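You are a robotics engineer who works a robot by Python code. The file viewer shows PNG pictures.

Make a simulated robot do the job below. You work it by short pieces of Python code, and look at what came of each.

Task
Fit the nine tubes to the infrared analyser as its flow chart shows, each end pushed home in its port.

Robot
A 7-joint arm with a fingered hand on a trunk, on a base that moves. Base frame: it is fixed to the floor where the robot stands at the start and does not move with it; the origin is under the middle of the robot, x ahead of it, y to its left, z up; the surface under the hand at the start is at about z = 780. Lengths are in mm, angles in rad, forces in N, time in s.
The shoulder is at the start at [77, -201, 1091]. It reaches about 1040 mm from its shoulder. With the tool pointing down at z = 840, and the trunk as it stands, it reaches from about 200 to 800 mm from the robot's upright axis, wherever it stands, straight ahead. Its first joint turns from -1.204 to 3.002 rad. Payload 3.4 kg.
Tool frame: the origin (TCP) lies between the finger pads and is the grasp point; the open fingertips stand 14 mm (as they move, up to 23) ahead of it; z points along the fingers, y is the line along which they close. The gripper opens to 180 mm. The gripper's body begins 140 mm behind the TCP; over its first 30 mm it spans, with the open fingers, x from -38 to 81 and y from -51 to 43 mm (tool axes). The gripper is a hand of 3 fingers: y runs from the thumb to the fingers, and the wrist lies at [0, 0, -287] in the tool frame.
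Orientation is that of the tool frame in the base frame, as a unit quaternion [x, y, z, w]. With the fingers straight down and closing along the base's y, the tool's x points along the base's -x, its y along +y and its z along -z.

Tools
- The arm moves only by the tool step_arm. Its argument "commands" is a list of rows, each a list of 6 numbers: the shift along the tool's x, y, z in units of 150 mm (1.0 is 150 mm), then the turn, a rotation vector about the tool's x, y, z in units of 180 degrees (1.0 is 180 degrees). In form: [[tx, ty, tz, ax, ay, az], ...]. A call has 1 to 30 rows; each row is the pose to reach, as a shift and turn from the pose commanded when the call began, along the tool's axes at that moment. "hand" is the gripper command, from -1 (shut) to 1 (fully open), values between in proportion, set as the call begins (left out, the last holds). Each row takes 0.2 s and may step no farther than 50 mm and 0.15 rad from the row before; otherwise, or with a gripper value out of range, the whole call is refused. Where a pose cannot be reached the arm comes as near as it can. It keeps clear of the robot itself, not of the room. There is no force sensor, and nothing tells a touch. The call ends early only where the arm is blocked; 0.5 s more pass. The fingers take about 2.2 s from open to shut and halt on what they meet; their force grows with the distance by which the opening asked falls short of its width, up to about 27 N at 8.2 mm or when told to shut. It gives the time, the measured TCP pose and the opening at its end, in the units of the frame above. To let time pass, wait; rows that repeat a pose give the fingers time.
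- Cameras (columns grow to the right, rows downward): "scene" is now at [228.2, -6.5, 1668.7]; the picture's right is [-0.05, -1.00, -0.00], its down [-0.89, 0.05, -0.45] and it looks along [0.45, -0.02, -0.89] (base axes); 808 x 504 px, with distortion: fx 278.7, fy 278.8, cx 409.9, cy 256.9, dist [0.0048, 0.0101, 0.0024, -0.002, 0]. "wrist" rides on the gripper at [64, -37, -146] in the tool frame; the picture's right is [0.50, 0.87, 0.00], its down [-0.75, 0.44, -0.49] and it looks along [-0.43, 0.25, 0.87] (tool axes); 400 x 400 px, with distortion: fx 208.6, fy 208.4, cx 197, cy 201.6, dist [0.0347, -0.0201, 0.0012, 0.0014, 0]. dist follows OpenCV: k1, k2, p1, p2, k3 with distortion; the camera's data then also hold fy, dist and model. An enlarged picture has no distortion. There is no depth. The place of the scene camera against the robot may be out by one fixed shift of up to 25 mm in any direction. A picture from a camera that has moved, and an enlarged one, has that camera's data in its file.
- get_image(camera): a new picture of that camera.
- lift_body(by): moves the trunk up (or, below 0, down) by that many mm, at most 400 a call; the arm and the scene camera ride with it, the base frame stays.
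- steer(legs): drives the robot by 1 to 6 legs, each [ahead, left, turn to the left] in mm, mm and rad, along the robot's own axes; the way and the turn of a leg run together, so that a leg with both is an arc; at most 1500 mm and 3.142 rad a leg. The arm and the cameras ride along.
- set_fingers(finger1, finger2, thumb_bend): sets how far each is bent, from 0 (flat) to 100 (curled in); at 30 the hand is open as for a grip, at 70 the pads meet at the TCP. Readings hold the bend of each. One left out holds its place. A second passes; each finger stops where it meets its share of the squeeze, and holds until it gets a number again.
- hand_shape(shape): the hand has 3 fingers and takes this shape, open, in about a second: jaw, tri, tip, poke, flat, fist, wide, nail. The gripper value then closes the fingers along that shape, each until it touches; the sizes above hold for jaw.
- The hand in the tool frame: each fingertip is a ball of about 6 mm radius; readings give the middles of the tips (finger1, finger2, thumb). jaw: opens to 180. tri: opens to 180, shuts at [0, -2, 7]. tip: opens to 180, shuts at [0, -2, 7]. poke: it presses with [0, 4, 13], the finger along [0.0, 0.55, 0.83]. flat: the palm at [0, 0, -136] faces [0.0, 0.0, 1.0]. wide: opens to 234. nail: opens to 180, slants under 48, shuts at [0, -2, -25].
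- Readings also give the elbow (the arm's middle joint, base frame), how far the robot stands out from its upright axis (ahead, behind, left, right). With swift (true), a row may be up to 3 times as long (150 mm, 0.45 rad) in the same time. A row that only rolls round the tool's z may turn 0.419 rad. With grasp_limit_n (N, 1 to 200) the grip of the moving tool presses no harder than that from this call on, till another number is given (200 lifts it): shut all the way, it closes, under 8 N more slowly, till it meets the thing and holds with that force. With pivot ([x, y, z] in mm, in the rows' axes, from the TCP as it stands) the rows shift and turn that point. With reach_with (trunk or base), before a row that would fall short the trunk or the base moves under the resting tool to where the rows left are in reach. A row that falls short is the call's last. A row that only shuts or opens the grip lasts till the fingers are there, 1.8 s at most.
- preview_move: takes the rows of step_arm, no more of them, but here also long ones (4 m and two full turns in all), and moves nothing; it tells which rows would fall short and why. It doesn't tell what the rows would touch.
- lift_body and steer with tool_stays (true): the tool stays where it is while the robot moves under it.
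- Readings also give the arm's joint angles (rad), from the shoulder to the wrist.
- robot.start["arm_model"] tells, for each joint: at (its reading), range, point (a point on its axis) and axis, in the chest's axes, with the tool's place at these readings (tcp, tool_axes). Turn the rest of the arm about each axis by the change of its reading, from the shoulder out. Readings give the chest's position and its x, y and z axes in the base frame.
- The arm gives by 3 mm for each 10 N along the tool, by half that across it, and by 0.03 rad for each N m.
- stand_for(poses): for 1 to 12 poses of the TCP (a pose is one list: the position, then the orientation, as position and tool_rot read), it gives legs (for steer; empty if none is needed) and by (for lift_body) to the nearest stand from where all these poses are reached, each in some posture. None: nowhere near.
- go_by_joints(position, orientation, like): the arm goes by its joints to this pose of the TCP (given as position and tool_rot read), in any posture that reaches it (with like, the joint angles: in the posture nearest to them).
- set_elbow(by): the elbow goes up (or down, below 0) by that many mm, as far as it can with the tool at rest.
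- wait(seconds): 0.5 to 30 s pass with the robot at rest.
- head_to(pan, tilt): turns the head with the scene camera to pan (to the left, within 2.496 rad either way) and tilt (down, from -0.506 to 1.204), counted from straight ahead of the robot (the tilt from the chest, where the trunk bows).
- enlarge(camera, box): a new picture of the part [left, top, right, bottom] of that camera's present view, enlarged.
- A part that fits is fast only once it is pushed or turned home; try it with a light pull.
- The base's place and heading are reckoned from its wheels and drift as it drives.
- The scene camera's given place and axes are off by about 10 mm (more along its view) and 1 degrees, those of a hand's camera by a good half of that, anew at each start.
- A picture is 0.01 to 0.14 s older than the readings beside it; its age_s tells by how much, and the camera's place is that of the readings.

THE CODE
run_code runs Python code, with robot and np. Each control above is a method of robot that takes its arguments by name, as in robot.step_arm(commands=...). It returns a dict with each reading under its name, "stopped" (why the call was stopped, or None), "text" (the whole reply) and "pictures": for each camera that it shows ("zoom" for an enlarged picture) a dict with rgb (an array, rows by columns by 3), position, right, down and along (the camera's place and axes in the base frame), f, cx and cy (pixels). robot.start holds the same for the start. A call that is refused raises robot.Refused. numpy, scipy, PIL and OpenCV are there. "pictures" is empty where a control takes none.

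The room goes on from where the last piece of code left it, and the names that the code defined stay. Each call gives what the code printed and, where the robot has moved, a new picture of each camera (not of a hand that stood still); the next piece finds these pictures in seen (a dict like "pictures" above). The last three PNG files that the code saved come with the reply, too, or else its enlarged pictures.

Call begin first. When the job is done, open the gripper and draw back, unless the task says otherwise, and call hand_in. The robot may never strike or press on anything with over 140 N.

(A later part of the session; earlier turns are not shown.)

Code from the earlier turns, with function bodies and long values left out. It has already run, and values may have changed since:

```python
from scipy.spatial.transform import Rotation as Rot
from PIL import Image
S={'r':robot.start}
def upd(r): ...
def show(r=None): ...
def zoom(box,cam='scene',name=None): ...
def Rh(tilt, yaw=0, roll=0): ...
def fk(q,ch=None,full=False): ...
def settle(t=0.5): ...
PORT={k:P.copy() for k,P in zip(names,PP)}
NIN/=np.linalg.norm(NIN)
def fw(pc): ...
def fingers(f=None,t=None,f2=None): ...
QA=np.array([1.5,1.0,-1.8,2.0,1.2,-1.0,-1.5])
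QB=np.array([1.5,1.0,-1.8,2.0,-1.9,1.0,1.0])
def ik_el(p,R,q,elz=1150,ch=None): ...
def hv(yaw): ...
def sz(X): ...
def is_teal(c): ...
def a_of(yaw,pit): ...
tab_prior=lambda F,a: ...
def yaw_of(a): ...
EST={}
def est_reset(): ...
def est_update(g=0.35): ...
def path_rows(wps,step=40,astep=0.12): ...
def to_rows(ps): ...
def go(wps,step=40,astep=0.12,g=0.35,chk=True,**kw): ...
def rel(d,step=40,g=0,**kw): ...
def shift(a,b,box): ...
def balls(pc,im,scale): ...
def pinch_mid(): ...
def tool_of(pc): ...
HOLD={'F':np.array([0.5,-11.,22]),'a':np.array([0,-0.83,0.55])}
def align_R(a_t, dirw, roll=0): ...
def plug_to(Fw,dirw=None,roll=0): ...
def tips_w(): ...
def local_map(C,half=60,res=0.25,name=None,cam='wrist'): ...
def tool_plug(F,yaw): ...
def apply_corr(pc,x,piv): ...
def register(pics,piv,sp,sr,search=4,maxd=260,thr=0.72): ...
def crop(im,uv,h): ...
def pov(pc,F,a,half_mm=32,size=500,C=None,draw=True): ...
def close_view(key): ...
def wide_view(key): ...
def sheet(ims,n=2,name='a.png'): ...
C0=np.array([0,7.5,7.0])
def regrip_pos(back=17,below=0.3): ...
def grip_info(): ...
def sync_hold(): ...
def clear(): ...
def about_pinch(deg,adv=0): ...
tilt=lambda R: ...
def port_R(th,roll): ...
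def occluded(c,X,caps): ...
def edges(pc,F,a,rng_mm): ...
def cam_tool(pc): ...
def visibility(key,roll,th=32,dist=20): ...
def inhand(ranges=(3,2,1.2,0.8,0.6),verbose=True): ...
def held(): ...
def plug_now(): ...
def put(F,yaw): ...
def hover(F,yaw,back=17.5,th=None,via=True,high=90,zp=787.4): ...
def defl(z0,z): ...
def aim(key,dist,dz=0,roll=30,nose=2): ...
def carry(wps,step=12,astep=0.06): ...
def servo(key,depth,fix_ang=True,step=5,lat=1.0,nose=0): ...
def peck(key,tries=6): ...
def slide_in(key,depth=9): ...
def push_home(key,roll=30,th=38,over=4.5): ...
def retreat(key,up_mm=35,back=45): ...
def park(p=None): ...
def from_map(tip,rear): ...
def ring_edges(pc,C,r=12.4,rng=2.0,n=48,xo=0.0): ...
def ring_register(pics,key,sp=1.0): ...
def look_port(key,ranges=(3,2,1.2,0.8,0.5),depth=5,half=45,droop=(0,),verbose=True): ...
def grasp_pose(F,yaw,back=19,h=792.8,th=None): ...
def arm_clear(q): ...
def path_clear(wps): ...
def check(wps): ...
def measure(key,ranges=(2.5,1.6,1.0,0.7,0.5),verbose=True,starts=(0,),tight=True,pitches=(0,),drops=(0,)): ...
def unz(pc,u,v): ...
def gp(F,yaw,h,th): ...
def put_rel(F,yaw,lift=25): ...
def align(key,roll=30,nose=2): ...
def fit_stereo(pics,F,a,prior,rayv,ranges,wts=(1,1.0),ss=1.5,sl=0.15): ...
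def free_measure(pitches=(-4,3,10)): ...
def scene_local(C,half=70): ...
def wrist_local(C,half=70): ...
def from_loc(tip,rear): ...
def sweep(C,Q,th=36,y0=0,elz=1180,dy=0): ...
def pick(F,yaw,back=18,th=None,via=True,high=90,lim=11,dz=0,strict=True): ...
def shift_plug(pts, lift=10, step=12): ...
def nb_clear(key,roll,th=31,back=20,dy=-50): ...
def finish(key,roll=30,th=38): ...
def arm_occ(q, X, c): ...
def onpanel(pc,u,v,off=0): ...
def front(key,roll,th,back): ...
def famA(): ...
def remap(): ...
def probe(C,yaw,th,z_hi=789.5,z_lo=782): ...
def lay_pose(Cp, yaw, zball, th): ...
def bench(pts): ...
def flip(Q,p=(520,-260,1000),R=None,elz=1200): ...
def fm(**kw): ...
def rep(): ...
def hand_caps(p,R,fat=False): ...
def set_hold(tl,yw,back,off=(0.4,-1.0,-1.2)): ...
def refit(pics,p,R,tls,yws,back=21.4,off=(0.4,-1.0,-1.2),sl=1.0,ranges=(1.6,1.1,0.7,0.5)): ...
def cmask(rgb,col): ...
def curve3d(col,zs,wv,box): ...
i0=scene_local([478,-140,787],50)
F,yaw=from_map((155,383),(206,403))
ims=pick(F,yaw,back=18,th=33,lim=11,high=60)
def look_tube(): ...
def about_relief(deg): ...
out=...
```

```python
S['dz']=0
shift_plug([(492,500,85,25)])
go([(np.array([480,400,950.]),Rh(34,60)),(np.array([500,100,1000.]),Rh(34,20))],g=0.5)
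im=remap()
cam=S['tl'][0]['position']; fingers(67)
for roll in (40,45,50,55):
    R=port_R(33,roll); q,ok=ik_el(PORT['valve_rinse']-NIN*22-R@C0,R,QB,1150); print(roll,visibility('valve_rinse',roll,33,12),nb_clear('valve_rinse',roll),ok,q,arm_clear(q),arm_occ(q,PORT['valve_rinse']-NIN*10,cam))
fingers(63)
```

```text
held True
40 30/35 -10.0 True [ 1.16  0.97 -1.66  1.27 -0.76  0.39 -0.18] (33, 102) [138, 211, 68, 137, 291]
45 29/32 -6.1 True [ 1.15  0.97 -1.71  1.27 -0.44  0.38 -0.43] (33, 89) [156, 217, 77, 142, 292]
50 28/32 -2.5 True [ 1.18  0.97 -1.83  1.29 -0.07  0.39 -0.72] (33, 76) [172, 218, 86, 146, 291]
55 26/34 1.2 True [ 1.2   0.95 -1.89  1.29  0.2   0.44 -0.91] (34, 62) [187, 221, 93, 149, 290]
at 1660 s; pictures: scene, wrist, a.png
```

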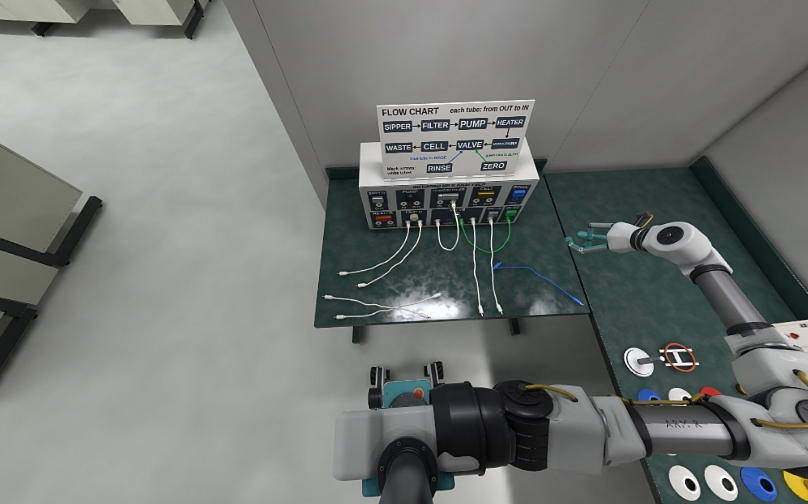

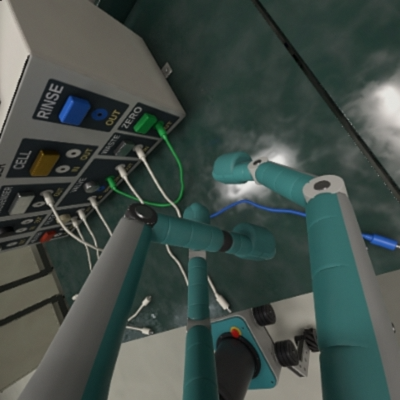

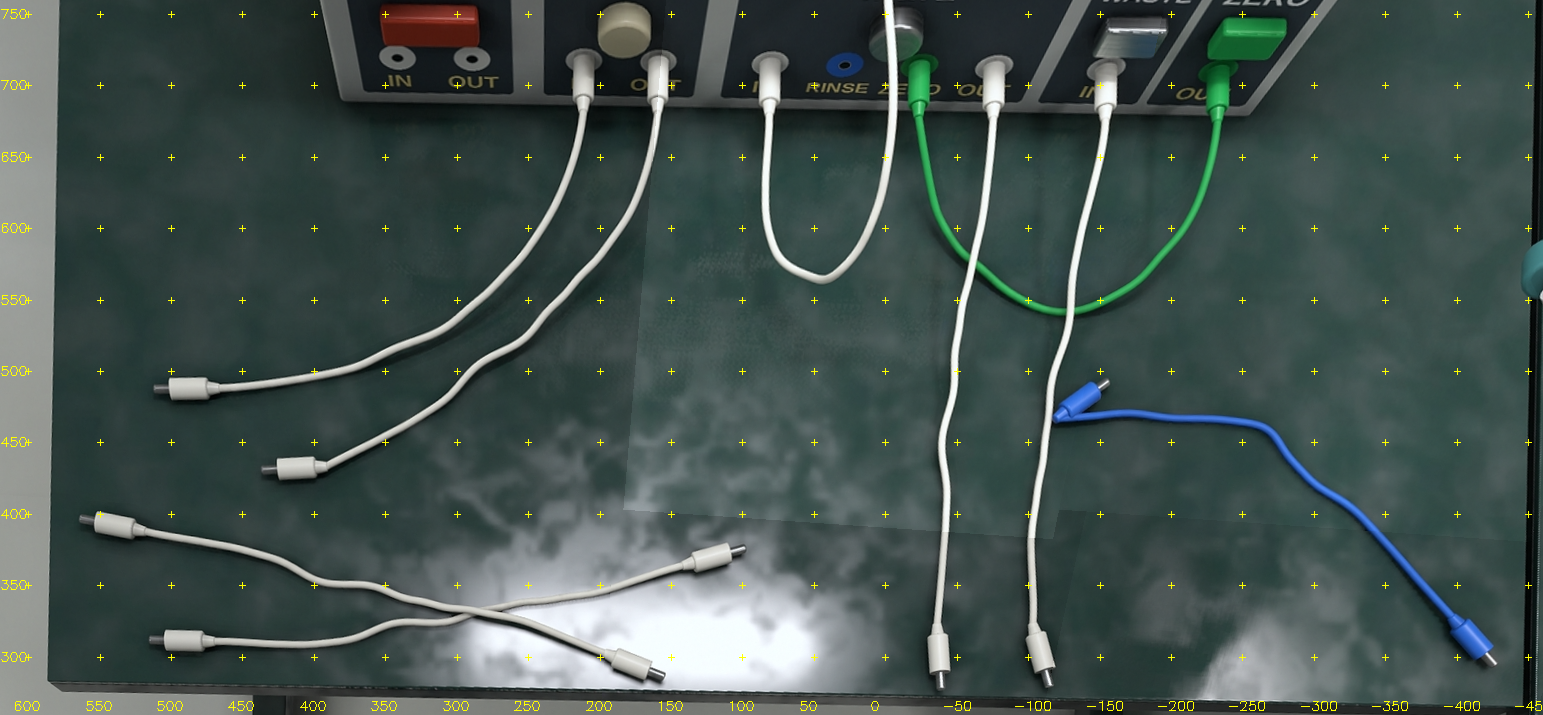

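```python
show()
def circ(P,hd,r=358): return (P[0]+r*hv(hd)[0],P[1]+r*hv(hd)[1],hd)
Pp=np.array([385,-185.])
pts=[(240,-455,-128),(120,-400,-143),circ(Pp,-165),circ(Pp,-185),circ(Pp,-205),circ(Pp,-225),circ(Pp,-245),circ(Pp,-265),circ(Pp,-284)]
q,ok=ik_el(*lay_pose([318,-405],-135,790,35),QA,1230)
for x,y,h in pts:
    p,R=lay_pose(np.array([x,y])-hv(h)[:2]*17,h,828,35); q,ok=ik_el(p,R,q,1230); print(np.round([x,y,h]),ok,np.round(q,2),arm_clear(q),np.round(fk(q,full=True)[2][[3,5]]).tolist())
```

```text
t 1659.8
position [469.8, -328.3, 1030.5]
tool_rot [0.775, -0.542, 0.189, -0.266]
grip_width 50.4
bend [63.0, 63.0, 100.0]
fingertips [[19.3, 11.4, 8.0], [-19.3, 10.7, 7.0], [0.0, 54.0, -38.2]]
joint angles [0.693, 1.798, -0.958, 1.517, -0.873, 0.792, -0.864]
elbow [-46.1, -320.1, 1314.7]
robot x, y, heading [-49.1, 262.5, -0.004]
trunk travel left (down, up) [-366.0, 177.0]
[ 240 -455 -128] True [ 1.27  1.52 -1.78  1.81  1.09 -1.59 -0.5 ] (267, 141) [[19.0, -327.0, 1233.0], [351.0, -313.0, 1073.0]]
[ 120 -400 -143] True [ 1.73  1.75 -2.25  2.07  1.12 -1.71 -0.22] (350, 141) [[-68.0, -328.0, 1229.0], [263.0, -292.0, 1073.0]]
[  39. -278. -165.] True [ 1.67  1.85 -2.21  2.32  1.31 -1.77  0.28] (398, 141) [[-109.0, -321.0, 1230.0], [213.0, -231.0, 1073.0]]
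[  28. -154. -185.] True [ 1.73  1.81 -2.27  2.46  1.52 -1.68  0.79] (402, 141) [[-90.0, -324.0, 1226.0], [207.0, -170.0, 1073.0]]
[  61.  -34. -205.] False [ 1.55  1.59 -2.12  2.46  1.73 -1.38  1.22] (371, 132) [[-8.0, -330.0, 1237.0], [238.0, -119.0, 1062.0]]
[ 132.   68. -225.] False [ 1.93  1.32 -2.52  2.46  1.82 -0.98  1.63] (338, 136) [[90.0, -313.0, 1269.0], [269.0, -63.0, 1066.0]]
[ 234.  139. -245.] True [ 1.53  1.24 -2.03  2.41  1.7  -0.87  2.09] (296, 141) [[123.0, -300.0, 1230.0], [310.0, -23.0, 1073.0]]
[ 354.  172. -265.] True [ 1.52  1.1  -1.99  2.25  1.62 -0.7   2.46] (225, 141) [[170.0, -276.0, 1228.0], [369.0, -7.0, 1073.0]]
[ 472.  162. -284.] True [ 1.52  1.02 -1.97  2.07  1.52 -0.61  2.78] (132, 141) [[199.0, -257.0, 1226.0], [428.0, -12.0, 1073.0]]
at 1660 s; pictures: none, as the robot has not moved
```

```python
flip(QA)
r=upd(robot.lift_body(by=130)); settle(); est_reset(); print(r['position'],r['trunk travel left (down, up)'])
F,yaw=from_map((1494,663),(1459,626)); print(F,yaw)
go([(np.array([400,-380,930.]),Rh(35,-110))],g=0.5)
ims=pick(F,yaw,back=16,th=35,lim=10,high=60,strict=False)
for x,y,h in pts[:4]: carry([plug_to([x,y,826],hv(h))],step=14,astep=0.07)
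Image.fromarray(sz([400,-170,790])['rgb']).save('a.png'); print(S['r']['joint angles'])
```

```text
True [ 0.56  1.41 -0.55  2.06  1.02 -1.31 -2.19]
t: 1666.9
position: [520.3, -259.8, 999.9]
tool_rot: [-0.555, 0.792, -0.21, 0.148]
grip_width: 50.2
shape: fingers
bend: [63.0, 63.0, 100.0]
fingertips: [[18.4, 11.1, 7.9], [-19.3, 10.7, 7.0], [0.0, 5
[0.564, 1.433, -0.548, 2.073, 1.037, -1.309, -2.182] [36.3, -316.5, 1209.5]
[520.3, -259.7, 1128.9] [-496.0, 47.0]
[ 303.4 -418.7  787.4] -136.59114027119458
plug [ 302.36 -417.38  788.42] yaw -139.1 pitch 1.6 [(48, 49)] moved [-1.04  1.32  1.02]
at table: shift [ 0.71  0.23 -0.16] [(61, 61)] z meas/cmd 800.0/798.8 finger defl [-0.03 -0.01] [-0.    0.01]
inhand F [-0.2  -6.53 19.34] a [-0.   -0.84  0.55] tilt 33.1 back 16.6 off [-0.73 -1.   -1.53] [(52, 53)] [[9.7, 6.5, 8.8], [-11.4, 6.2, 8.7]]
[-0.672, 1.129, -0.051, 2.218, 1.161, -1.689, 0.684]
at 1695 s; pictures: scene, wrist, a.png
```

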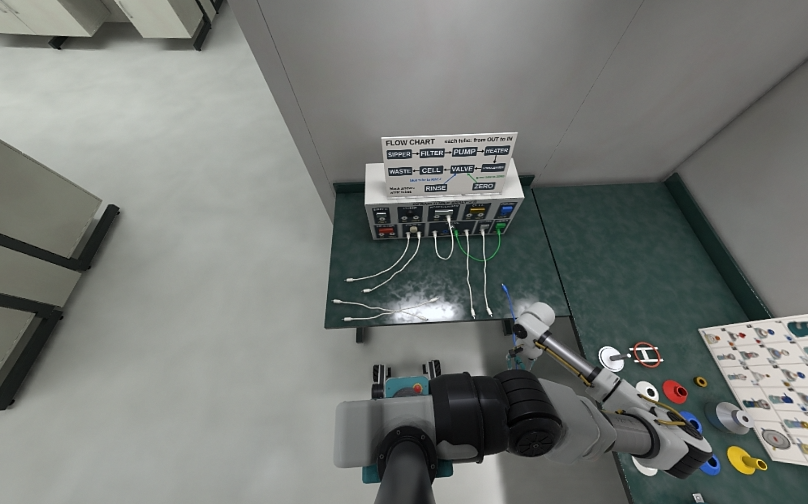

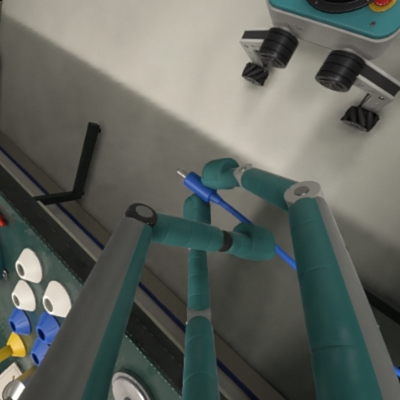

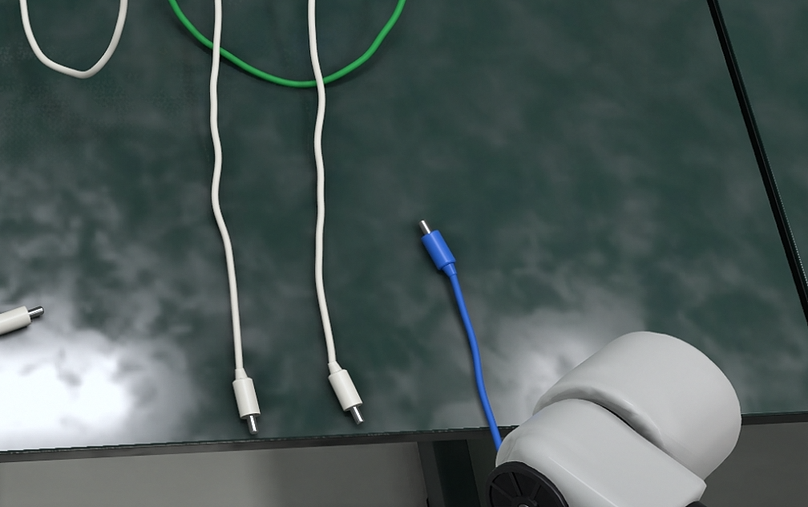

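```python
import inspect
names=['go','rel','settle','fingers','remap','from_map','wrist_local','scene_local','from_loc','pick','shift_plug','plug_to','aim','carry','free_measure','align','finish','peck','slide_in','push_home','retreat','look_port','flip','famA','hv','held','show']
names=['go','rel','settle','fingers','remap','from_map','wrist_local','scene_local','from_loc','pick','shift_plug','plug_to','aim','carry']
names=['free_measure','align','finish','peck','slide_in','push_home','retreat','look_port','flip','famA','hv','held','show']
show(); print(HOLD['F'],HOLD['a'],held())
r=robot.get_image(camera='scene')
from PIL import Image
Image.fromarray(r['pictures']['scene']['rgb']).resize((1616,1008),Image.LANCZOS).save('a.png')
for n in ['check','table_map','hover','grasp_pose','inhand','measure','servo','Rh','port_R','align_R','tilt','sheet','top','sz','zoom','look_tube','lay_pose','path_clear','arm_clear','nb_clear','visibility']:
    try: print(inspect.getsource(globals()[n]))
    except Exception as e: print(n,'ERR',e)
```

```text
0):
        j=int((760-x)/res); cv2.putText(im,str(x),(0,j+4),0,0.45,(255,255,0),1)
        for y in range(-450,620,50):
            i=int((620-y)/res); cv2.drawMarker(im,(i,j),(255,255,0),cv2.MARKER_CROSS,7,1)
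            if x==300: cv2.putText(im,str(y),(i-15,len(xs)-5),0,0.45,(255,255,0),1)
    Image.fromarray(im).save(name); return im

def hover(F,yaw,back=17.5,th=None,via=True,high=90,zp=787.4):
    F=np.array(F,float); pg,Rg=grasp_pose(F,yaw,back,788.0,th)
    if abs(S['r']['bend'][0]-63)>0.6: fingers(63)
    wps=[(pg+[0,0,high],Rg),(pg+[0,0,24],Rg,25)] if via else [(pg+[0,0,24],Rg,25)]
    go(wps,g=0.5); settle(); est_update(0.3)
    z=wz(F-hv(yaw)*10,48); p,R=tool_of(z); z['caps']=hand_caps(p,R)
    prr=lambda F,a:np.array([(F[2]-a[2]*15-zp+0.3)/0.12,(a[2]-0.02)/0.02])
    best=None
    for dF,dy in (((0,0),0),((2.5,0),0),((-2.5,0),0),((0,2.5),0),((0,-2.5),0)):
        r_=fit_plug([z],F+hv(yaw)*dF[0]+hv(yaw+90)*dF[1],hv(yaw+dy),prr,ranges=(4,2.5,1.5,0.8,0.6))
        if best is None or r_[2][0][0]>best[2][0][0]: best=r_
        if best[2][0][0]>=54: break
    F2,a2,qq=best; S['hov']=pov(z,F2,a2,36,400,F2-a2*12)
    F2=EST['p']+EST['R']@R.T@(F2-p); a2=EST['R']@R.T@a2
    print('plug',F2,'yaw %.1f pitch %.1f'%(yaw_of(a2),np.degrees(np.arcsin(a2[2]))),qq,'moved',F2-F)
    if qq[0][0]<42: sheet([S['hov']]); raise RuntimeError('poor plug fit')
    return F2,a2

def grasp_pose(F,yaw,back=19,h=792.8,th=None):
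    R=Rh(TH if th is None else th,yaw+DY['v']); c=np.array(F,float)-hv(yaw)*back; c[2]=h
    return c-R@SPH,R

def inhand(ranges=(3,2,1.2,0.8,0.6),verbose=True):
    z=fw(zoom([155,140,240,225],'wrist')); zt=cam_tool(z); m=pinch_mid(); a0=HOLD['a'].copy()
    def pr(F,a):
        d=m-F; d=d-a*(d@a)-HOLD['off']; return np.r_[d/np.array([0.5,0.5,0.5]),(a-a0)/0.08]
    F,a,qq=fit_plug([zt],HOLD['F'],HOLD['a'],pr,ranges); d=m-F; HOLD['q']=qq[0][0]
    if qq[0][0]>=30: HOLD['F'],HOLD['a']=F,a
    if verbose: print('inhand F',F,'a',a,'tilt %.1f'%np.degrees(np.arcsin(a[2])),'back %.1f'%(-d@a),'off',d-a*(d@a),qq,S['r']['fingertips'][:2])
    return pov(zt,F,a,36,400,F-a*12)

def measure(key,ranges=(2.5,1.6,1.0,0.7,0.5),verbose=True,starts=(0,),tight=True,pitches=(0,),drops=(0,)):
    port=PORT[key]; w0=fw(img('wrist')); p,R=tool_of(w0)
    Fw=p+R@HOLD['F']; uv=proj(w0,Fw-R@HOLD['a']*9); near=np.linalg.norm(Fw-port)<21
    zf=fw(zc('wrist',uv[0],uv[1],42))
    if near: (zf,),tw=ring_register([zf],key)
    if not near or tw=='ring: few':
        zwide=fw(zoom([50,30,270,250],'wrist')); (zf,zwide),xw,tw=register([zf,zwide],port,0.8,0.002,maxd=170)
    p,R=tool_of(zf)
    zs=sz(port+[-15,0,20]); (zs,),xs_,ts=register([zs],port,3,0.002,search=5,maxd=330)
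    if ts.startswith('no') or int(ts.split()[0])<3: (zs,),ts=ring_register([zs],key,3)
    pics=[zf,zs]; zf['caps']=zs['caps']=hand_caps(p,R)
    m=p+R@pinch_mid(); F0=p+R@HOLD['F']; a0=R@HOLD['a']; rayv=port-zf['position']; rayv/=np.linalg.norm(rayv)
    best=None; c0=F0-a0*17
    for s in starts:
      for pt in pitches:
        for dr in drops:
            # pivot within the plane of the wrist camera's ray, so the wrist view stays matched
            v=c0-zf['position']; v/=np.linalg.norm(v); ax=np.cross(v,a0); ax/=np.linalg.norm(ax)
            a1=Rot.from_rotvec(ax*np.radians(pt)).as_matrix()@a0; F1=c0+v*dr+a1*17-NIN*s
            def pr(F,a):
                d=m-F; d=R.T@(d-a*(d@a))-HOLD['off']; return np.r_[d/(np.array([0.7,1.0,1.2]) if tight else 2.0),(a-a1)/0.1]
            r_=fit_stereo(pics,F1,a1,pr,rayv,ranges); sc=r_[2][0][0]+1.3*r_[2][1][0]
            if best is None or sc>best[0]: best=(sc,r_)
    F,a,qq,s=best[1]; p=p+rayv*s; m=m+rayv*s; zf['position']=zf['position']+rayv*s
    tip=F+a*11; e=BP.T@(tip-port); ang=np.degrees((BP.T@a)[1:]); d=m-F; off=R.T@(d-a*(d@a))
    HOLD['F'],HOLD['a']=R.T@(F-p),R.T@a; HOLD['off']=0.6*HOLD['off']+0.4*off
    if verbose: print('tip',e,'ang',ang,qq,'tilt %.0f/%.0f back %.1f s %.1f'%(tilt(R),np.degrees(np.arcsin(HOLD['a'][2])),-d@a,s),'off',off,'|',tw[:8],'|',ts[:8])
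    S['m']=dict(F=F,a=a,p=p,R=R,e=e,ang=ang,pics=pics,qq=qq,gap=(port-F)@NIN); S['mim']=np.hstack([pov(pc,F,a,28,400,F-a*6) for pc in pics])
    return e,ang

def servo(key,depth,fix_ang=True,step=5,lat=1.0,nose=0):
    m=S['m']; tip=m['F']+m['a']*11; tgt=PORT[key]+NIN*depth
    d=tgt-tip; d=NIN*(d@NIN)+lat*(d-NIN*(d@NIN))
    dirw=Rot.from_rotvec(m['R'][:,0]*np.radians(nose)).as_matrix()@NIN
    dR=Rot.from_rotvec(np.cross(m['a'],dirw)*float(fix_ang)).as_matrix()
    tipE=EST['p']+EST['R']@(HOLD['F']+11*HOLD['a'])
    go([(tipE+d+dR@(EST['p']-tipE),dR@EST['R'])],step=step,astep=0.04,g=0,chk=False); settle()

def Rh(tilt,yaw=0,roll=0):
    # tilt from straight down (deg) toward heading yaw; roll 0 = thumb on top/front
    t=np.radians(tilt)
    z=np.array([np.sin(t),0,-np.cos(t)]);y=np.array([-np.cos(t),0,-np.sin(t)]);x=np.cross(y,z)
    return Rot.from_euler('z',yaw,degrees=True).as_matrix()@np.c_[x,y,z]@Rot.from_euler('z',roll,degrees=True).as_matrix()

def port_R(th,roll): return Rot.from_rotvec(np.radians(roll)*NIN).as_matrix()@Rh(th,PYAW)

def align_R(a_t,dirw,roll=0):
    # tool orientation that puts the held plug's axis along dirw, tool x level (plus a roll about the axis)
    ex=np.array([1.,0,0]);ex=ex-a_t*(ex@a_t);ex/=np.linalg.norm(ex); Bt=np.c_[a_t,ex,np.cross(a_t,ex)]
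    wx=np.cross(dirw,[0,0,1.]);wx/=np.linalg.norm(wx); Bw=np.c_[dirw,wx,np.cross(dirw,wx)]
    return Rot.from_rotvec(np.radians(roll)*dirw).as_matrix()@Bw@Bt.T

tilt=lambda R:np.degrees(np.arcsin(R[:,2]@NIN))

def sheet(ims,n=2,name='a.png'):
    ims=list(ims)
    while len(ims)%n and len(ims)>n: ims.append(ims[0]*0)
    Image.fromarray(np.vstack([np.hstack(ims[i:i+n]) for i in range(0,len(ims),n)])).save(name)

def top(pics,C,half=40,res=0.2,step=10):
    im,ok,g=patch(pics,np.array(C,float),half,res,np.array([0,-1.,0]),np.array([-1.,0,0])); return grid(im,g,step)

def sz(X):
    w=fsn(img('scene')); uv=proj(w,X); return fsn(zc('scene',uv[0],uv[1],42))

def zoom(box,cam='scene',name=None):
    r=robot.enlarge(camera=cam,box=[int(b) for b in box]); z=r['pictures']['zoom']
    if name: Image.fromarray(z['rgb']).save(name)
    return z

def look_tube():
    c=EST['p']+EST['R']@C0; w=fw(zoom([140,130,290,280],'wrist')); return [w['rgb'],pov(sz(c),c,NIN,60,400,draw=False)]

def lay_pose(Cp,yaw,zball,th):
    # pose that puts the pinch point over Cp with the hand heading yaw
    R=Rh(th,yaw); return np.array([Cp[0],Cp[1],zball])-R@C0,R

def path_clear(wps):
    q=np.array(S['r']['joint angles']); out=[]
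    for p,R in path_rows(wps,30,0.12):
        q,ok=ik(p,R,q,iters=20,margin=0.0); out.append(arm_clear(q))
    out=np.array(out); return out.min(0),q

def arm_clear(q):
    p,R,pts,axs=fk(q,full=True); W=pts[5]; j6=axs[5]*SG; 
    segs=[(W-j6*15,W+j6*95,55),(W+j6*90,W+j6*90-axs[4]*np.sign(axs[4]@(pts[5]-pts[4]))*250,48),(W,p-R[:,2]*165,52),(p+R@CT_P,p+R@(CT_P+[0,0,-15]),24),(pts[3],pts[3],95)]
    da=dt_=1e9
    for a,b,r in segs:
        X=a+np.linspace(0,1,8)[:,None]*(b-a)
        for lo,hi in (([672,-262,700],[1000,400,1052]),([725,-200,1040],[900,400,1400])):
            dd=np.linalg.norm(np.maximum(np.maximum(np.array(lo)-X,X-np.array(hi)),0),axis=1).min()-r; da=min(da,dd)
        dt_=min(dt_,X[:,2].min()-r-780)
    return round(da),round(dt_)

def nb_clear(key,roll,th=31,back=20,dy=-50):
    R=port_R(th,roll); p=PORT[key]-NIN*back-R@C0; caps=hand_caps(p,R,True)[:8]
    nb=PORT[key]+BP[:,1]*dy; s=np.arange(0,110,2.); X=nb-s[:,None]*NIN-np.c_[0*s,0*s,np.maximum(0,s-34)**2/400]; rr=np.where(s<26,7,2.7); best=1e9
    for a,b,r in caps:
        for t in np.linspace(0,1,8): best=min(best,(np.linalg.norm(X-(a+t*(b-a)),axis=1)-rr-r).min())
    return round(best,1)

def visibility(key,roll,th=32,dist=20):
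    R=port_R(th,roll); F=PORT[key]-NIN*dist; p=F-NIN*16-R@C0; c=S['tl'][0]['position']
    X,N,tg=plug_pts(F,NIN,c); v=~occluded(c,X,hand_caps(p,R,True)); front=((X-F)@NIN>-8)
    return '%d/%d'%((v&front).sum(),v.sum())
at 1695 s; pictures: a.png
```

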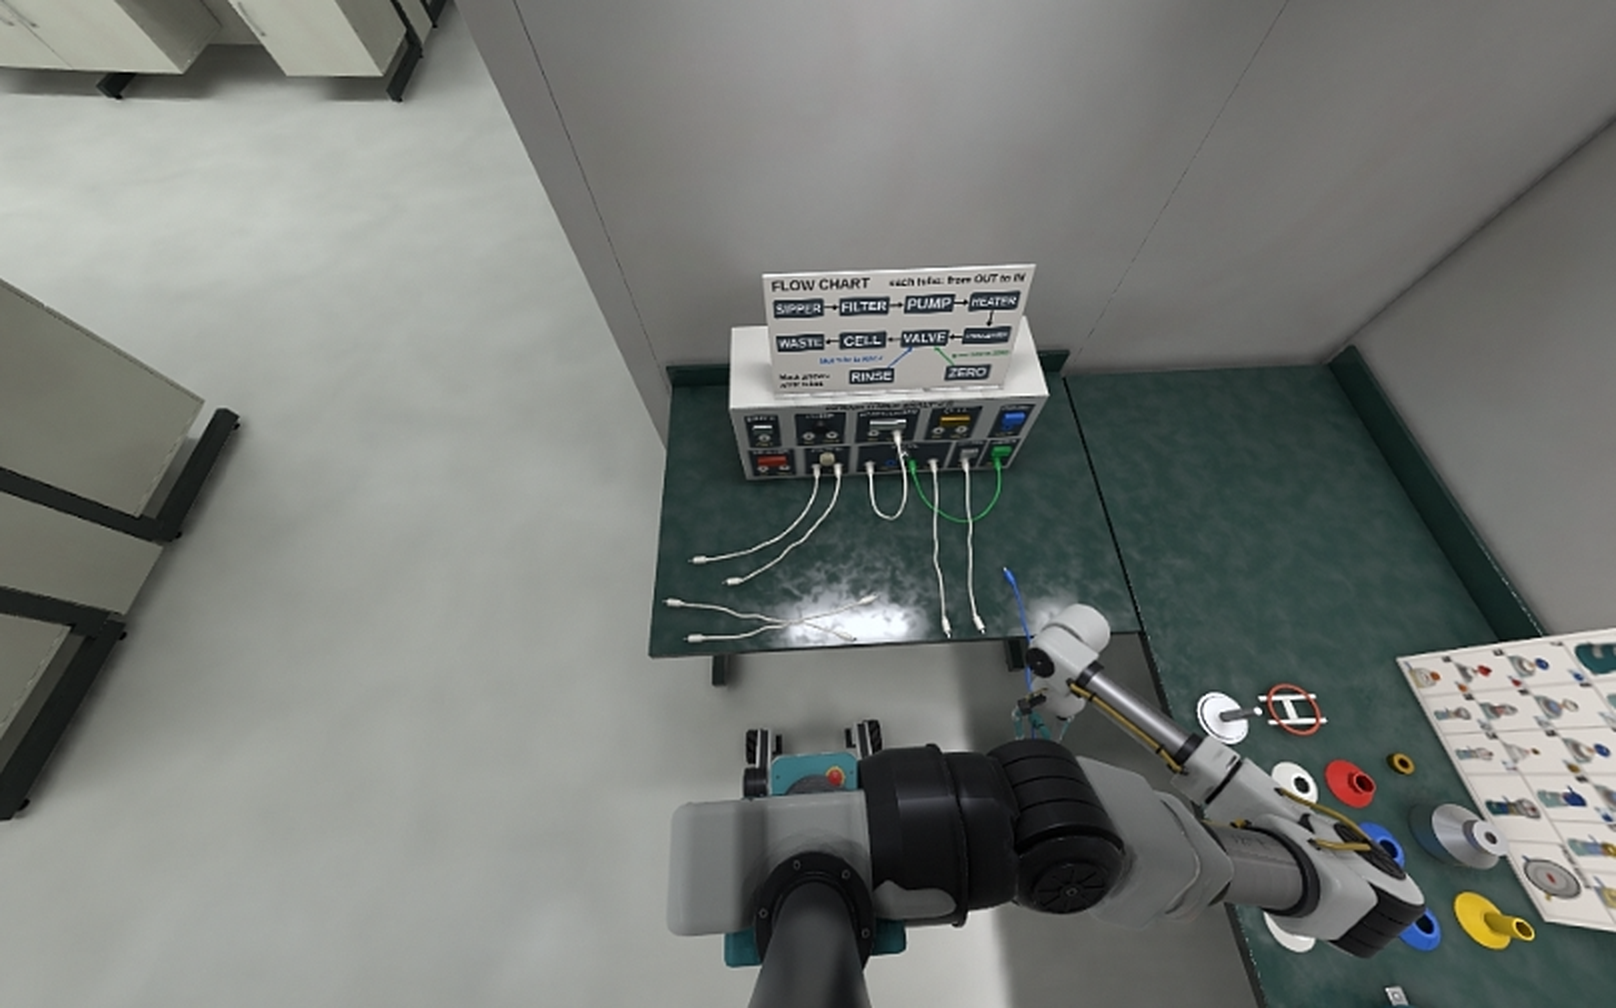

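```python
show(); print(plug_now())
wps=[plug_to([x,y,845],hv(h)) for x,y,h in [(63,-36,-205),(134,66,-225)]]
print(check(wps))
print(path_clear(wps))
```

```text
t 1695.0
position [44.7, -154.9, 839.2]
tool_rot [0.707, 0.647, -0.192, -0.21]
grip_width 52.4
bend [67.0, 67.0, 100.0]
fingertips [[9.7, 6.5, 8.8], [-11.4, 6.2, 8.7], [0.0, 54.0, -38.2]]
joint angles [-0.672, 1.129, -0.051, 2.218, 1.161, -1.689, 0.684]
elbow [-108.7, -286.6, 1241.1]
robot x, y, heading [-49.1, 262.5, -0.004]
trunk travel left (down, up) [-496.0, 47.0]
(array([  28.46, -153.7 ,  826.15]), array([-1.  ,  0.09, -0.  ]))
every row is in reach
(array([355, 150]), array([-0.27,  0.77, -0.23,  2.28,  1.22, -1.78,  1.51]))
at 1695 s; pictures: scene, wrist
```

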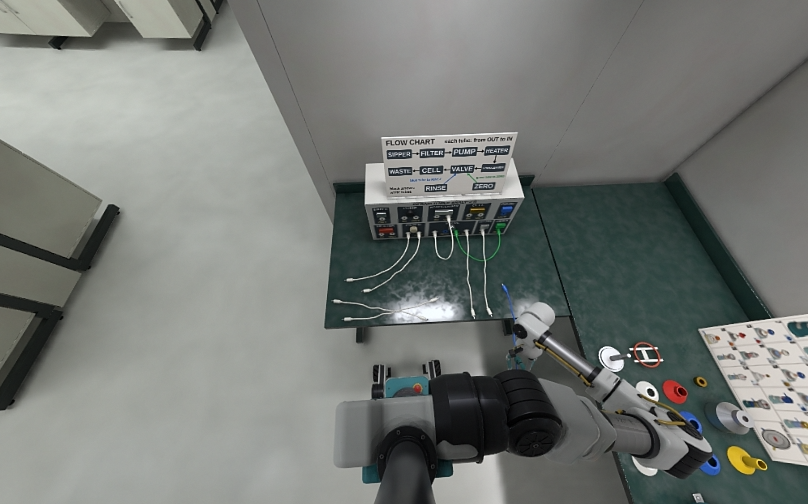

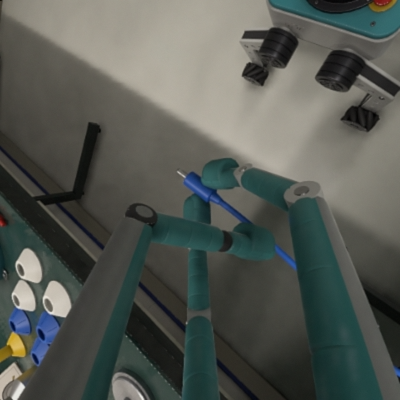

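```python
carry(wps,step=14,astep=0.07); print(held(),S['r']['joint angles'])
z=zoom([320,190,560,370],'scene','a.png')
```

```text
True [-0.271, 0.84, -0.267, 2.297, 1.246, -1.707, 1.536]
at 1701 s; pictures: scene, wrist, a.png
```

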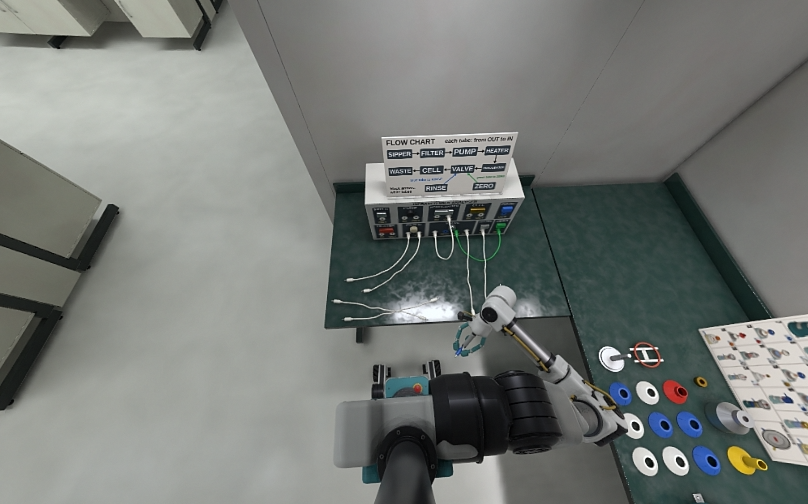

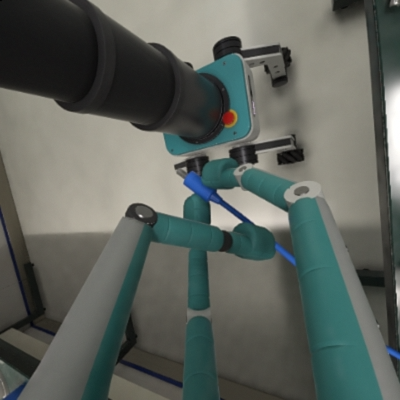

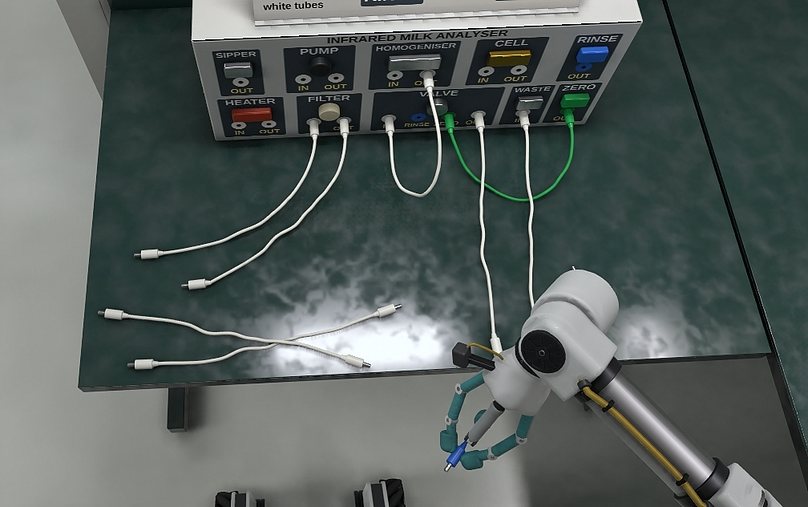

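```python
wps=[plug_to([x,y,845],hv(h)) for x,y,h in [(236,136,-245),(354,168,-265)]]
carry(wps,step=14,astep=0.07); print(held(),S['r']['joint angles'])
z=zoom([320,190,560,370],'scene','a.png')
```

```text
True [0.063, 0.499, -0.335, 2.037, 1.033, -1.611, 2.1]
at 1707 s; pictures: scene, wrist, a.png
```

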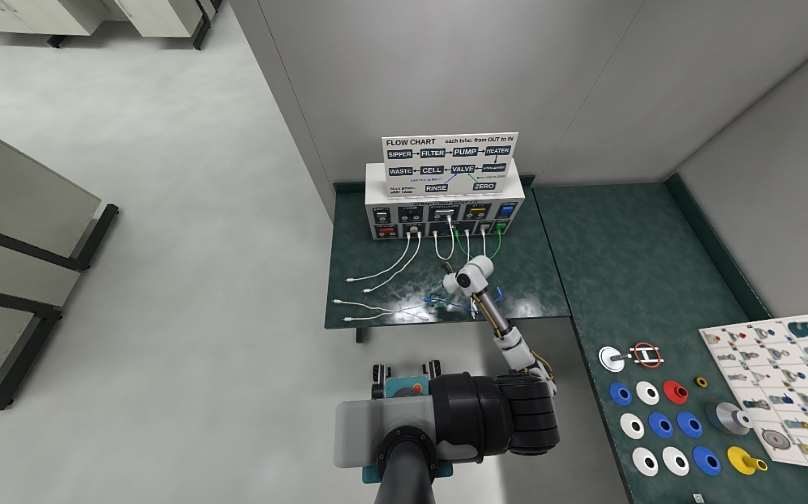

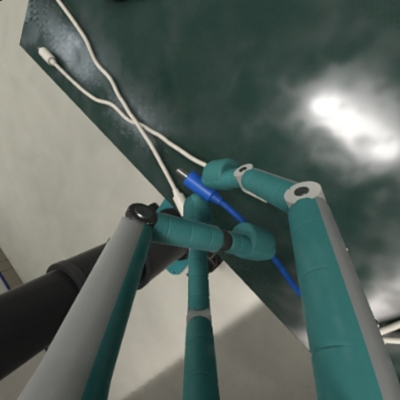

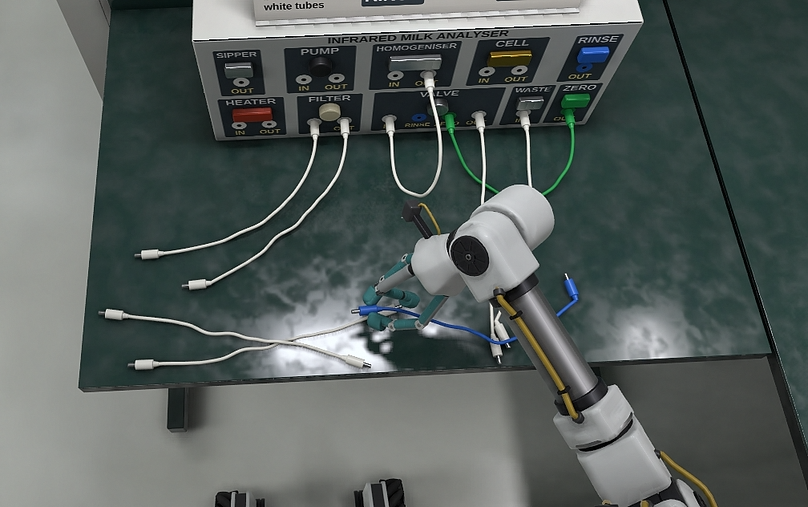

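```python
z=zoom([440,275,520,330],'scene','a.png')
z=zoom([250,200,400,400],'wrist','b.png')
```

```text
at 1708 s; pictures: a.png, b.png
```

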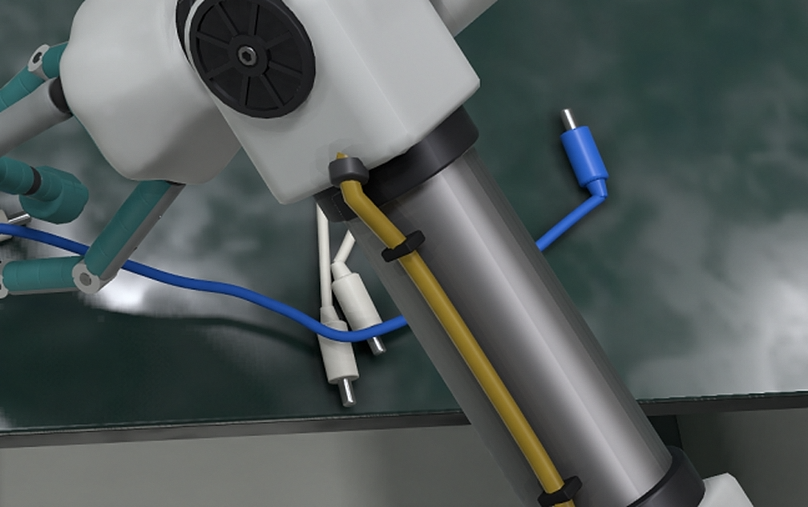

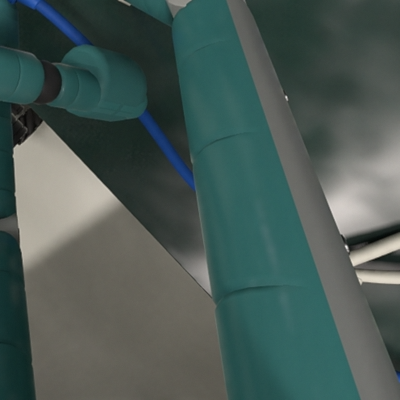

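```python
wps=[plug_to([x,y,z],hv(h)) for x,y,z,h in [(365,150,890,-267),(420,160,890,-277),(455,165,860,-282)]]
carry(wps,step=12,astep=0.07); print(held(),S['r']['joint angles'])
z=zoom([320,190,560,370],'scene','a.png')
```

```text
True [0.188, 0.412, -0.319, 1.908, 0.922, -1.548, 2.3]
at 1714 s; pictures: scene, wrist, a.png
```

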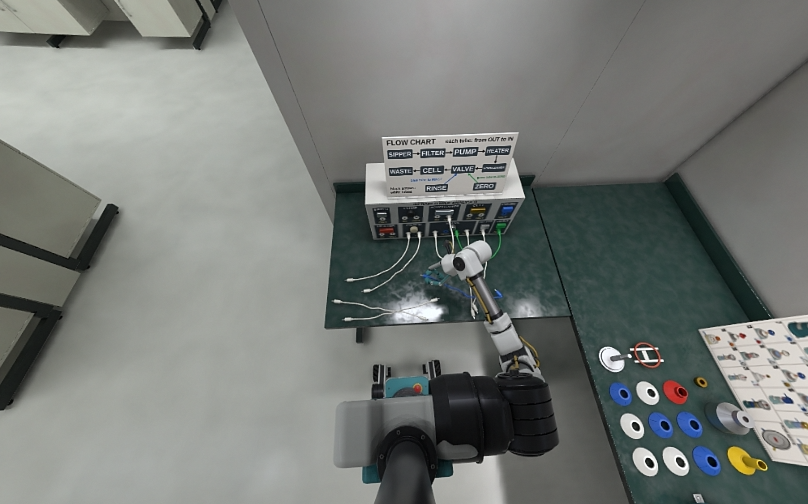

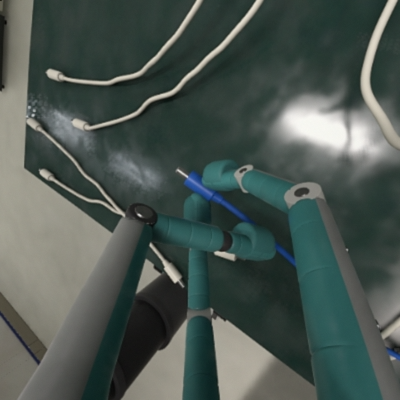

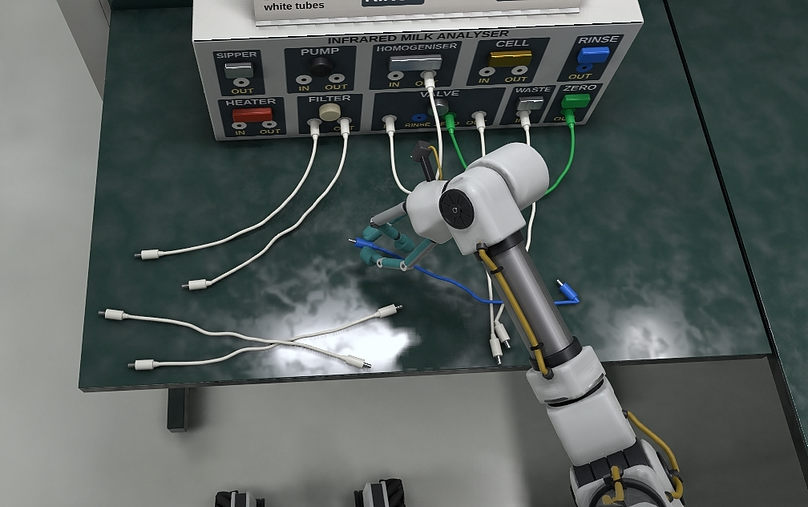

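```python
S['dz']=0
shift_plug([(460,175,-282)],lift=14)
go([(EST['p']+[0,0,130],None)],g=0.5)
r=upd(robot.lift_body(by=-130,tool_stays=True)); print(r['text'][:200]); settle(); est_reset(); show()
```

```text
held True
t: 1723.9
position: [457.8, 157.5, 969.4]
tool_rot: [0.953, -0.102, 0.032, -0.284]
grip_width: 50.6
shape: fingers
bend: [63.0, 63.0, 100.0]
fingertips: [[19.4, 10.7, 8.1], [-19.0, 10.8, 7.3], [0.0, 5
t 1724.4
position [457.9, 157.4, 969.2]
tool_rot [0.953, -0.101, 0.032, -0.284]
grip_width 50.6
bend [63.0, 63.0, 100.0]
fingertips [[19.4, 10.7, 8.1], [-19.0, 10.8, 7.3], [0.0, 54.0, -38.2]]
joint angles [0.513, 0.407, -0.204, 2.21, 1.178, -1.988, 2.705]
elbow [168.5, -85.7, 957.5]
robot x, y, heading [-49.1, 262.5, -0.004]
trunk travel left (down, up) [-366.0, 177.0]
at 1724 s; pictures: scene, wrist
```

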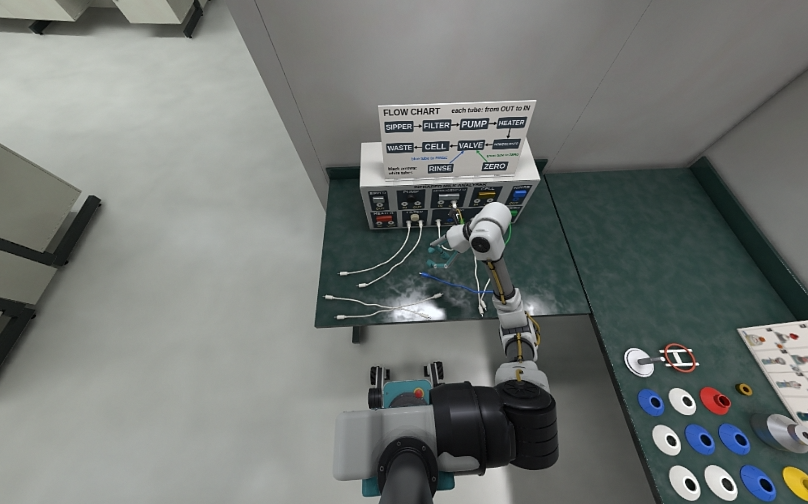

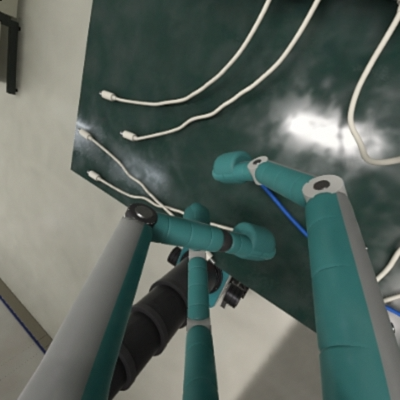

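```python
r=upd(robot.set_elbow(by=250)); print(r['text'][:400]); settle(); est_reset(); print(S['r']['elbow'],S['r']['joint angles'])
wps=[(np.array([430,60,1000.]),Rh(30,-240)),(np.array([400,-100,1000.]),Rh(25,-170)),(np.array([440,-200,1000.]),Rh(25,-90)),(np.array([520,-260,1000.]),Rh(30,-20))]
print(check(wps),path_clear(wps))
```

```text
t: 1726.8
position: [458.2, 157.8, 969.2]
tool_rot: [0.953, -0.101, 0.034, -0.283]
grip_width: 50.6
shape: fingers
bend: [63.0, 63.0, 100.0]
fingertips: [[19.4, 10.7, 8.1], [-19.0, 10.8, 7.3], [0.0, 54.0, -38.2]]
joint angles: [1.325, 1.091, -1.36, 2.224, 1.593, -1.061, 2.861]
elbow: [176.0, -266.2, 1211.4]
trunk travel left (down, up): [-366.0, 177.0]
robot x, y, heading: [-49.1, 262.5, -0.004]
s
[176.0, -266.2, 1211.4] [1.323, 1.091, -1.36, 2.224, 1.593, -1.061, 2.861]
would fall short: row 21, 22, 23, 24, 25, 26, 27, 28, 29, 30 (row 21: joint 7 at its end (1 is at the shoulder); short by 4.0 mm and 2.234 rad; another posture of the arm reaches the last pose; with reach_with the robot looks for a place from which the rows are in reach) (array([125, 280]), array([ 1.63,  1.5 , -1.7 ,  2.07,  1.08, -1.18, -2.12]))
at 1727 s; pictures: scene, wrist
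```

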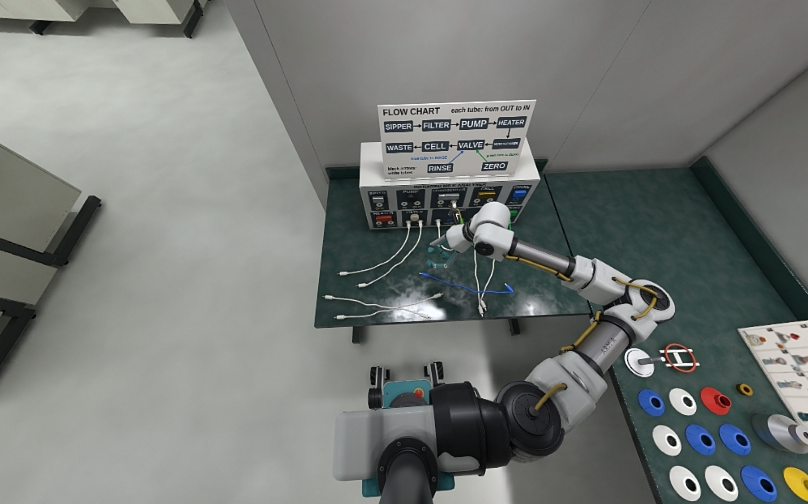

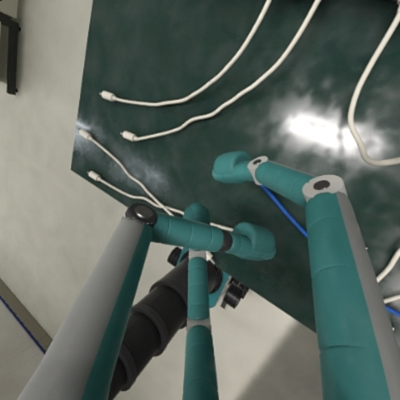

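```python
go(wps[:2],g=0.5); print(S['r']['joint angles'],S['r']['elbow'])
go(wps[2:],g=0.5); print(S['r']['joint angles'],S['r']['elbow'])
flip(QB)
im=remap()
```

```text
[1.693, 1.04, -1.672, 1.827, 1.869, -1.902, 0.648] [197.1, -253.8, 1286.6]
[1.607, 1.503, -1.726, 2.079, 1.042, -1.161, -2.087] [31.7, -317.4, 1272.2]
True [ 0.51  1.33 -0.32  1.71 -2.04  1.33  0.56]
t: 1743.6
position: [520.9, -260.6, 1000.1]
tool_rot: [-0.555, 0.791, -0.211, 0.149]
grip_width: 50.4
shape: fingers
bend: [63.0, 63.0, 100.0]
fingertips: [[19.5, 10.8, 8.0], [-19.0, 10.8, 7.3], [0.0,
[0.508, 1.353, -0.325, 1.721, -2.021, 1.321, 0.569] [43.2, -308.5, 1206.2]
at 1748 s; pictures: scene, wrist, a.png
```

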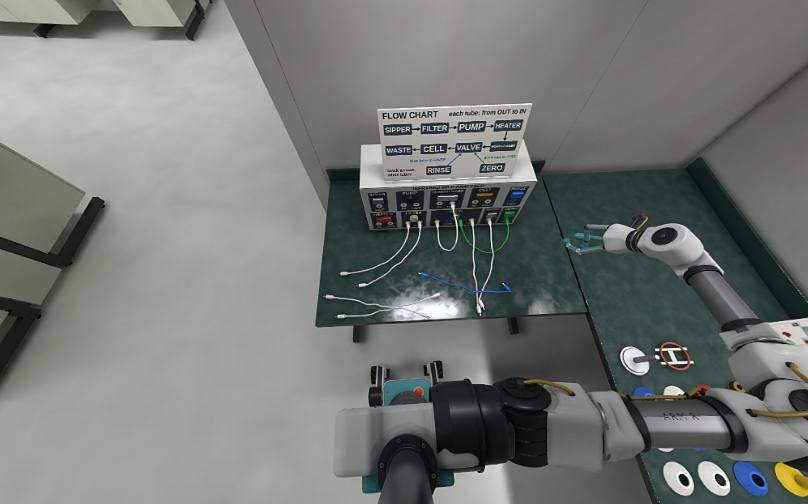

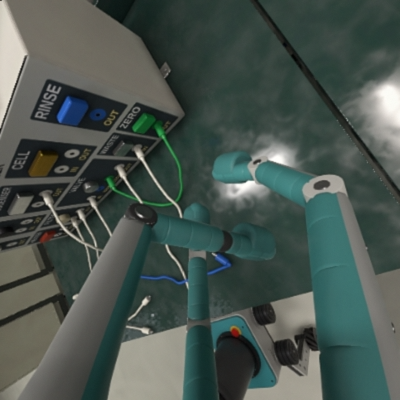

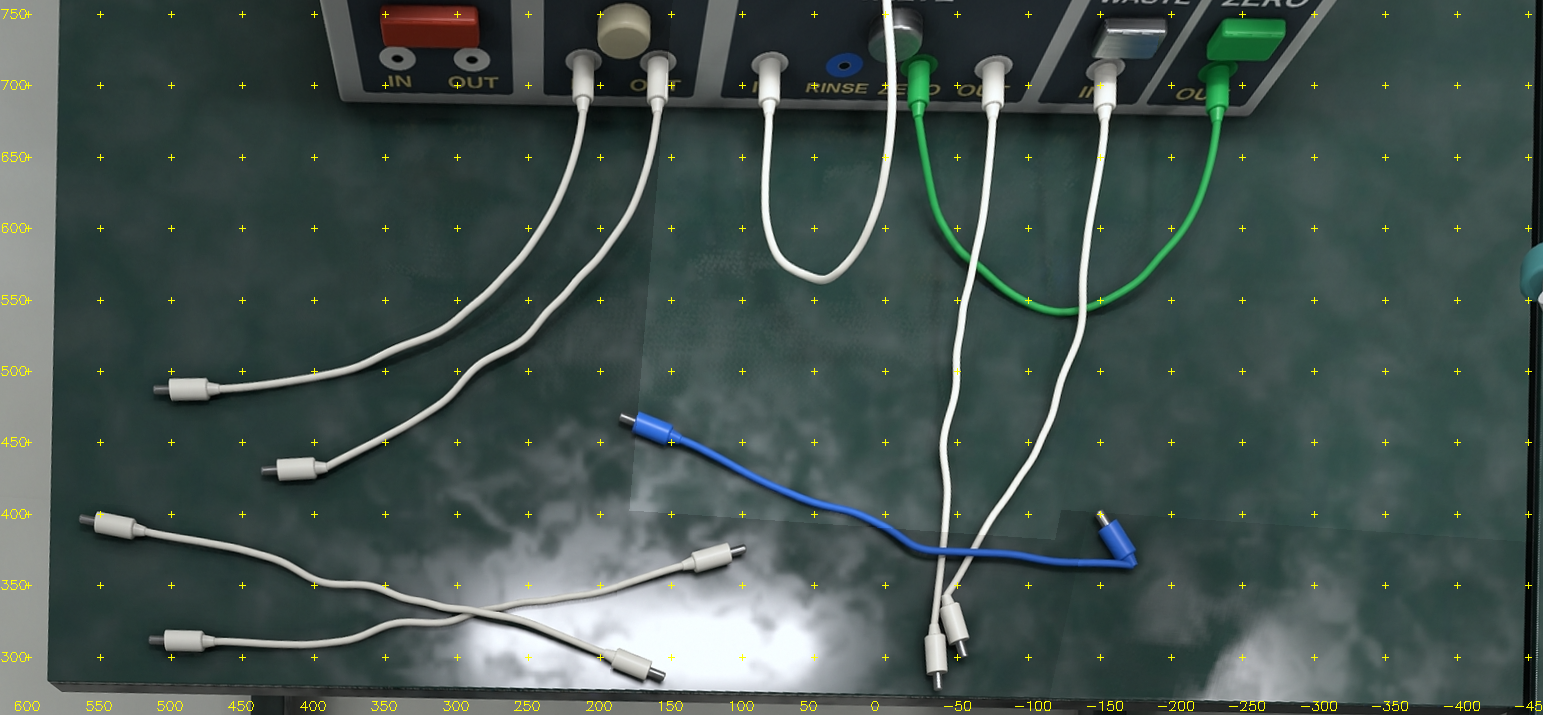

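```python
F,yw=from_map((620,417),(670,436)); print(F,yw)
go([(np.array([470,-60,1000.]),Rh(35,60))],g=0.5)
ims=pick(F,yw,back=19,th=37,lim=12,high=60); sheet(ims,3)
```

```text
[464.11 175.51 787.4 ] 69.19320898728873
plug [465.43 173.07 787.57] yaw 66.9 pitch 2.1 [(46, 52)] moved [ 1.32 -2.44  0.17]
at table: shift [-0.12  0.13 -0.1 ] [(62, 62)] z meas/cmd 800.0/798.9 finger defl [0.07 0.09] [0.02 0.04]
inhand F [ 0.18 -9.49 21.1 ] a [-0.   -0.84  0.54] tilt 32.9 back 19.1 off [-0.24 -1.29 -2.  ] [(49, 50)] [[11.1, 4.4, 8.5], [-11.1, 6.2, 8.9]]
at 1759 s; pictures: scene, wrist, a.png
```

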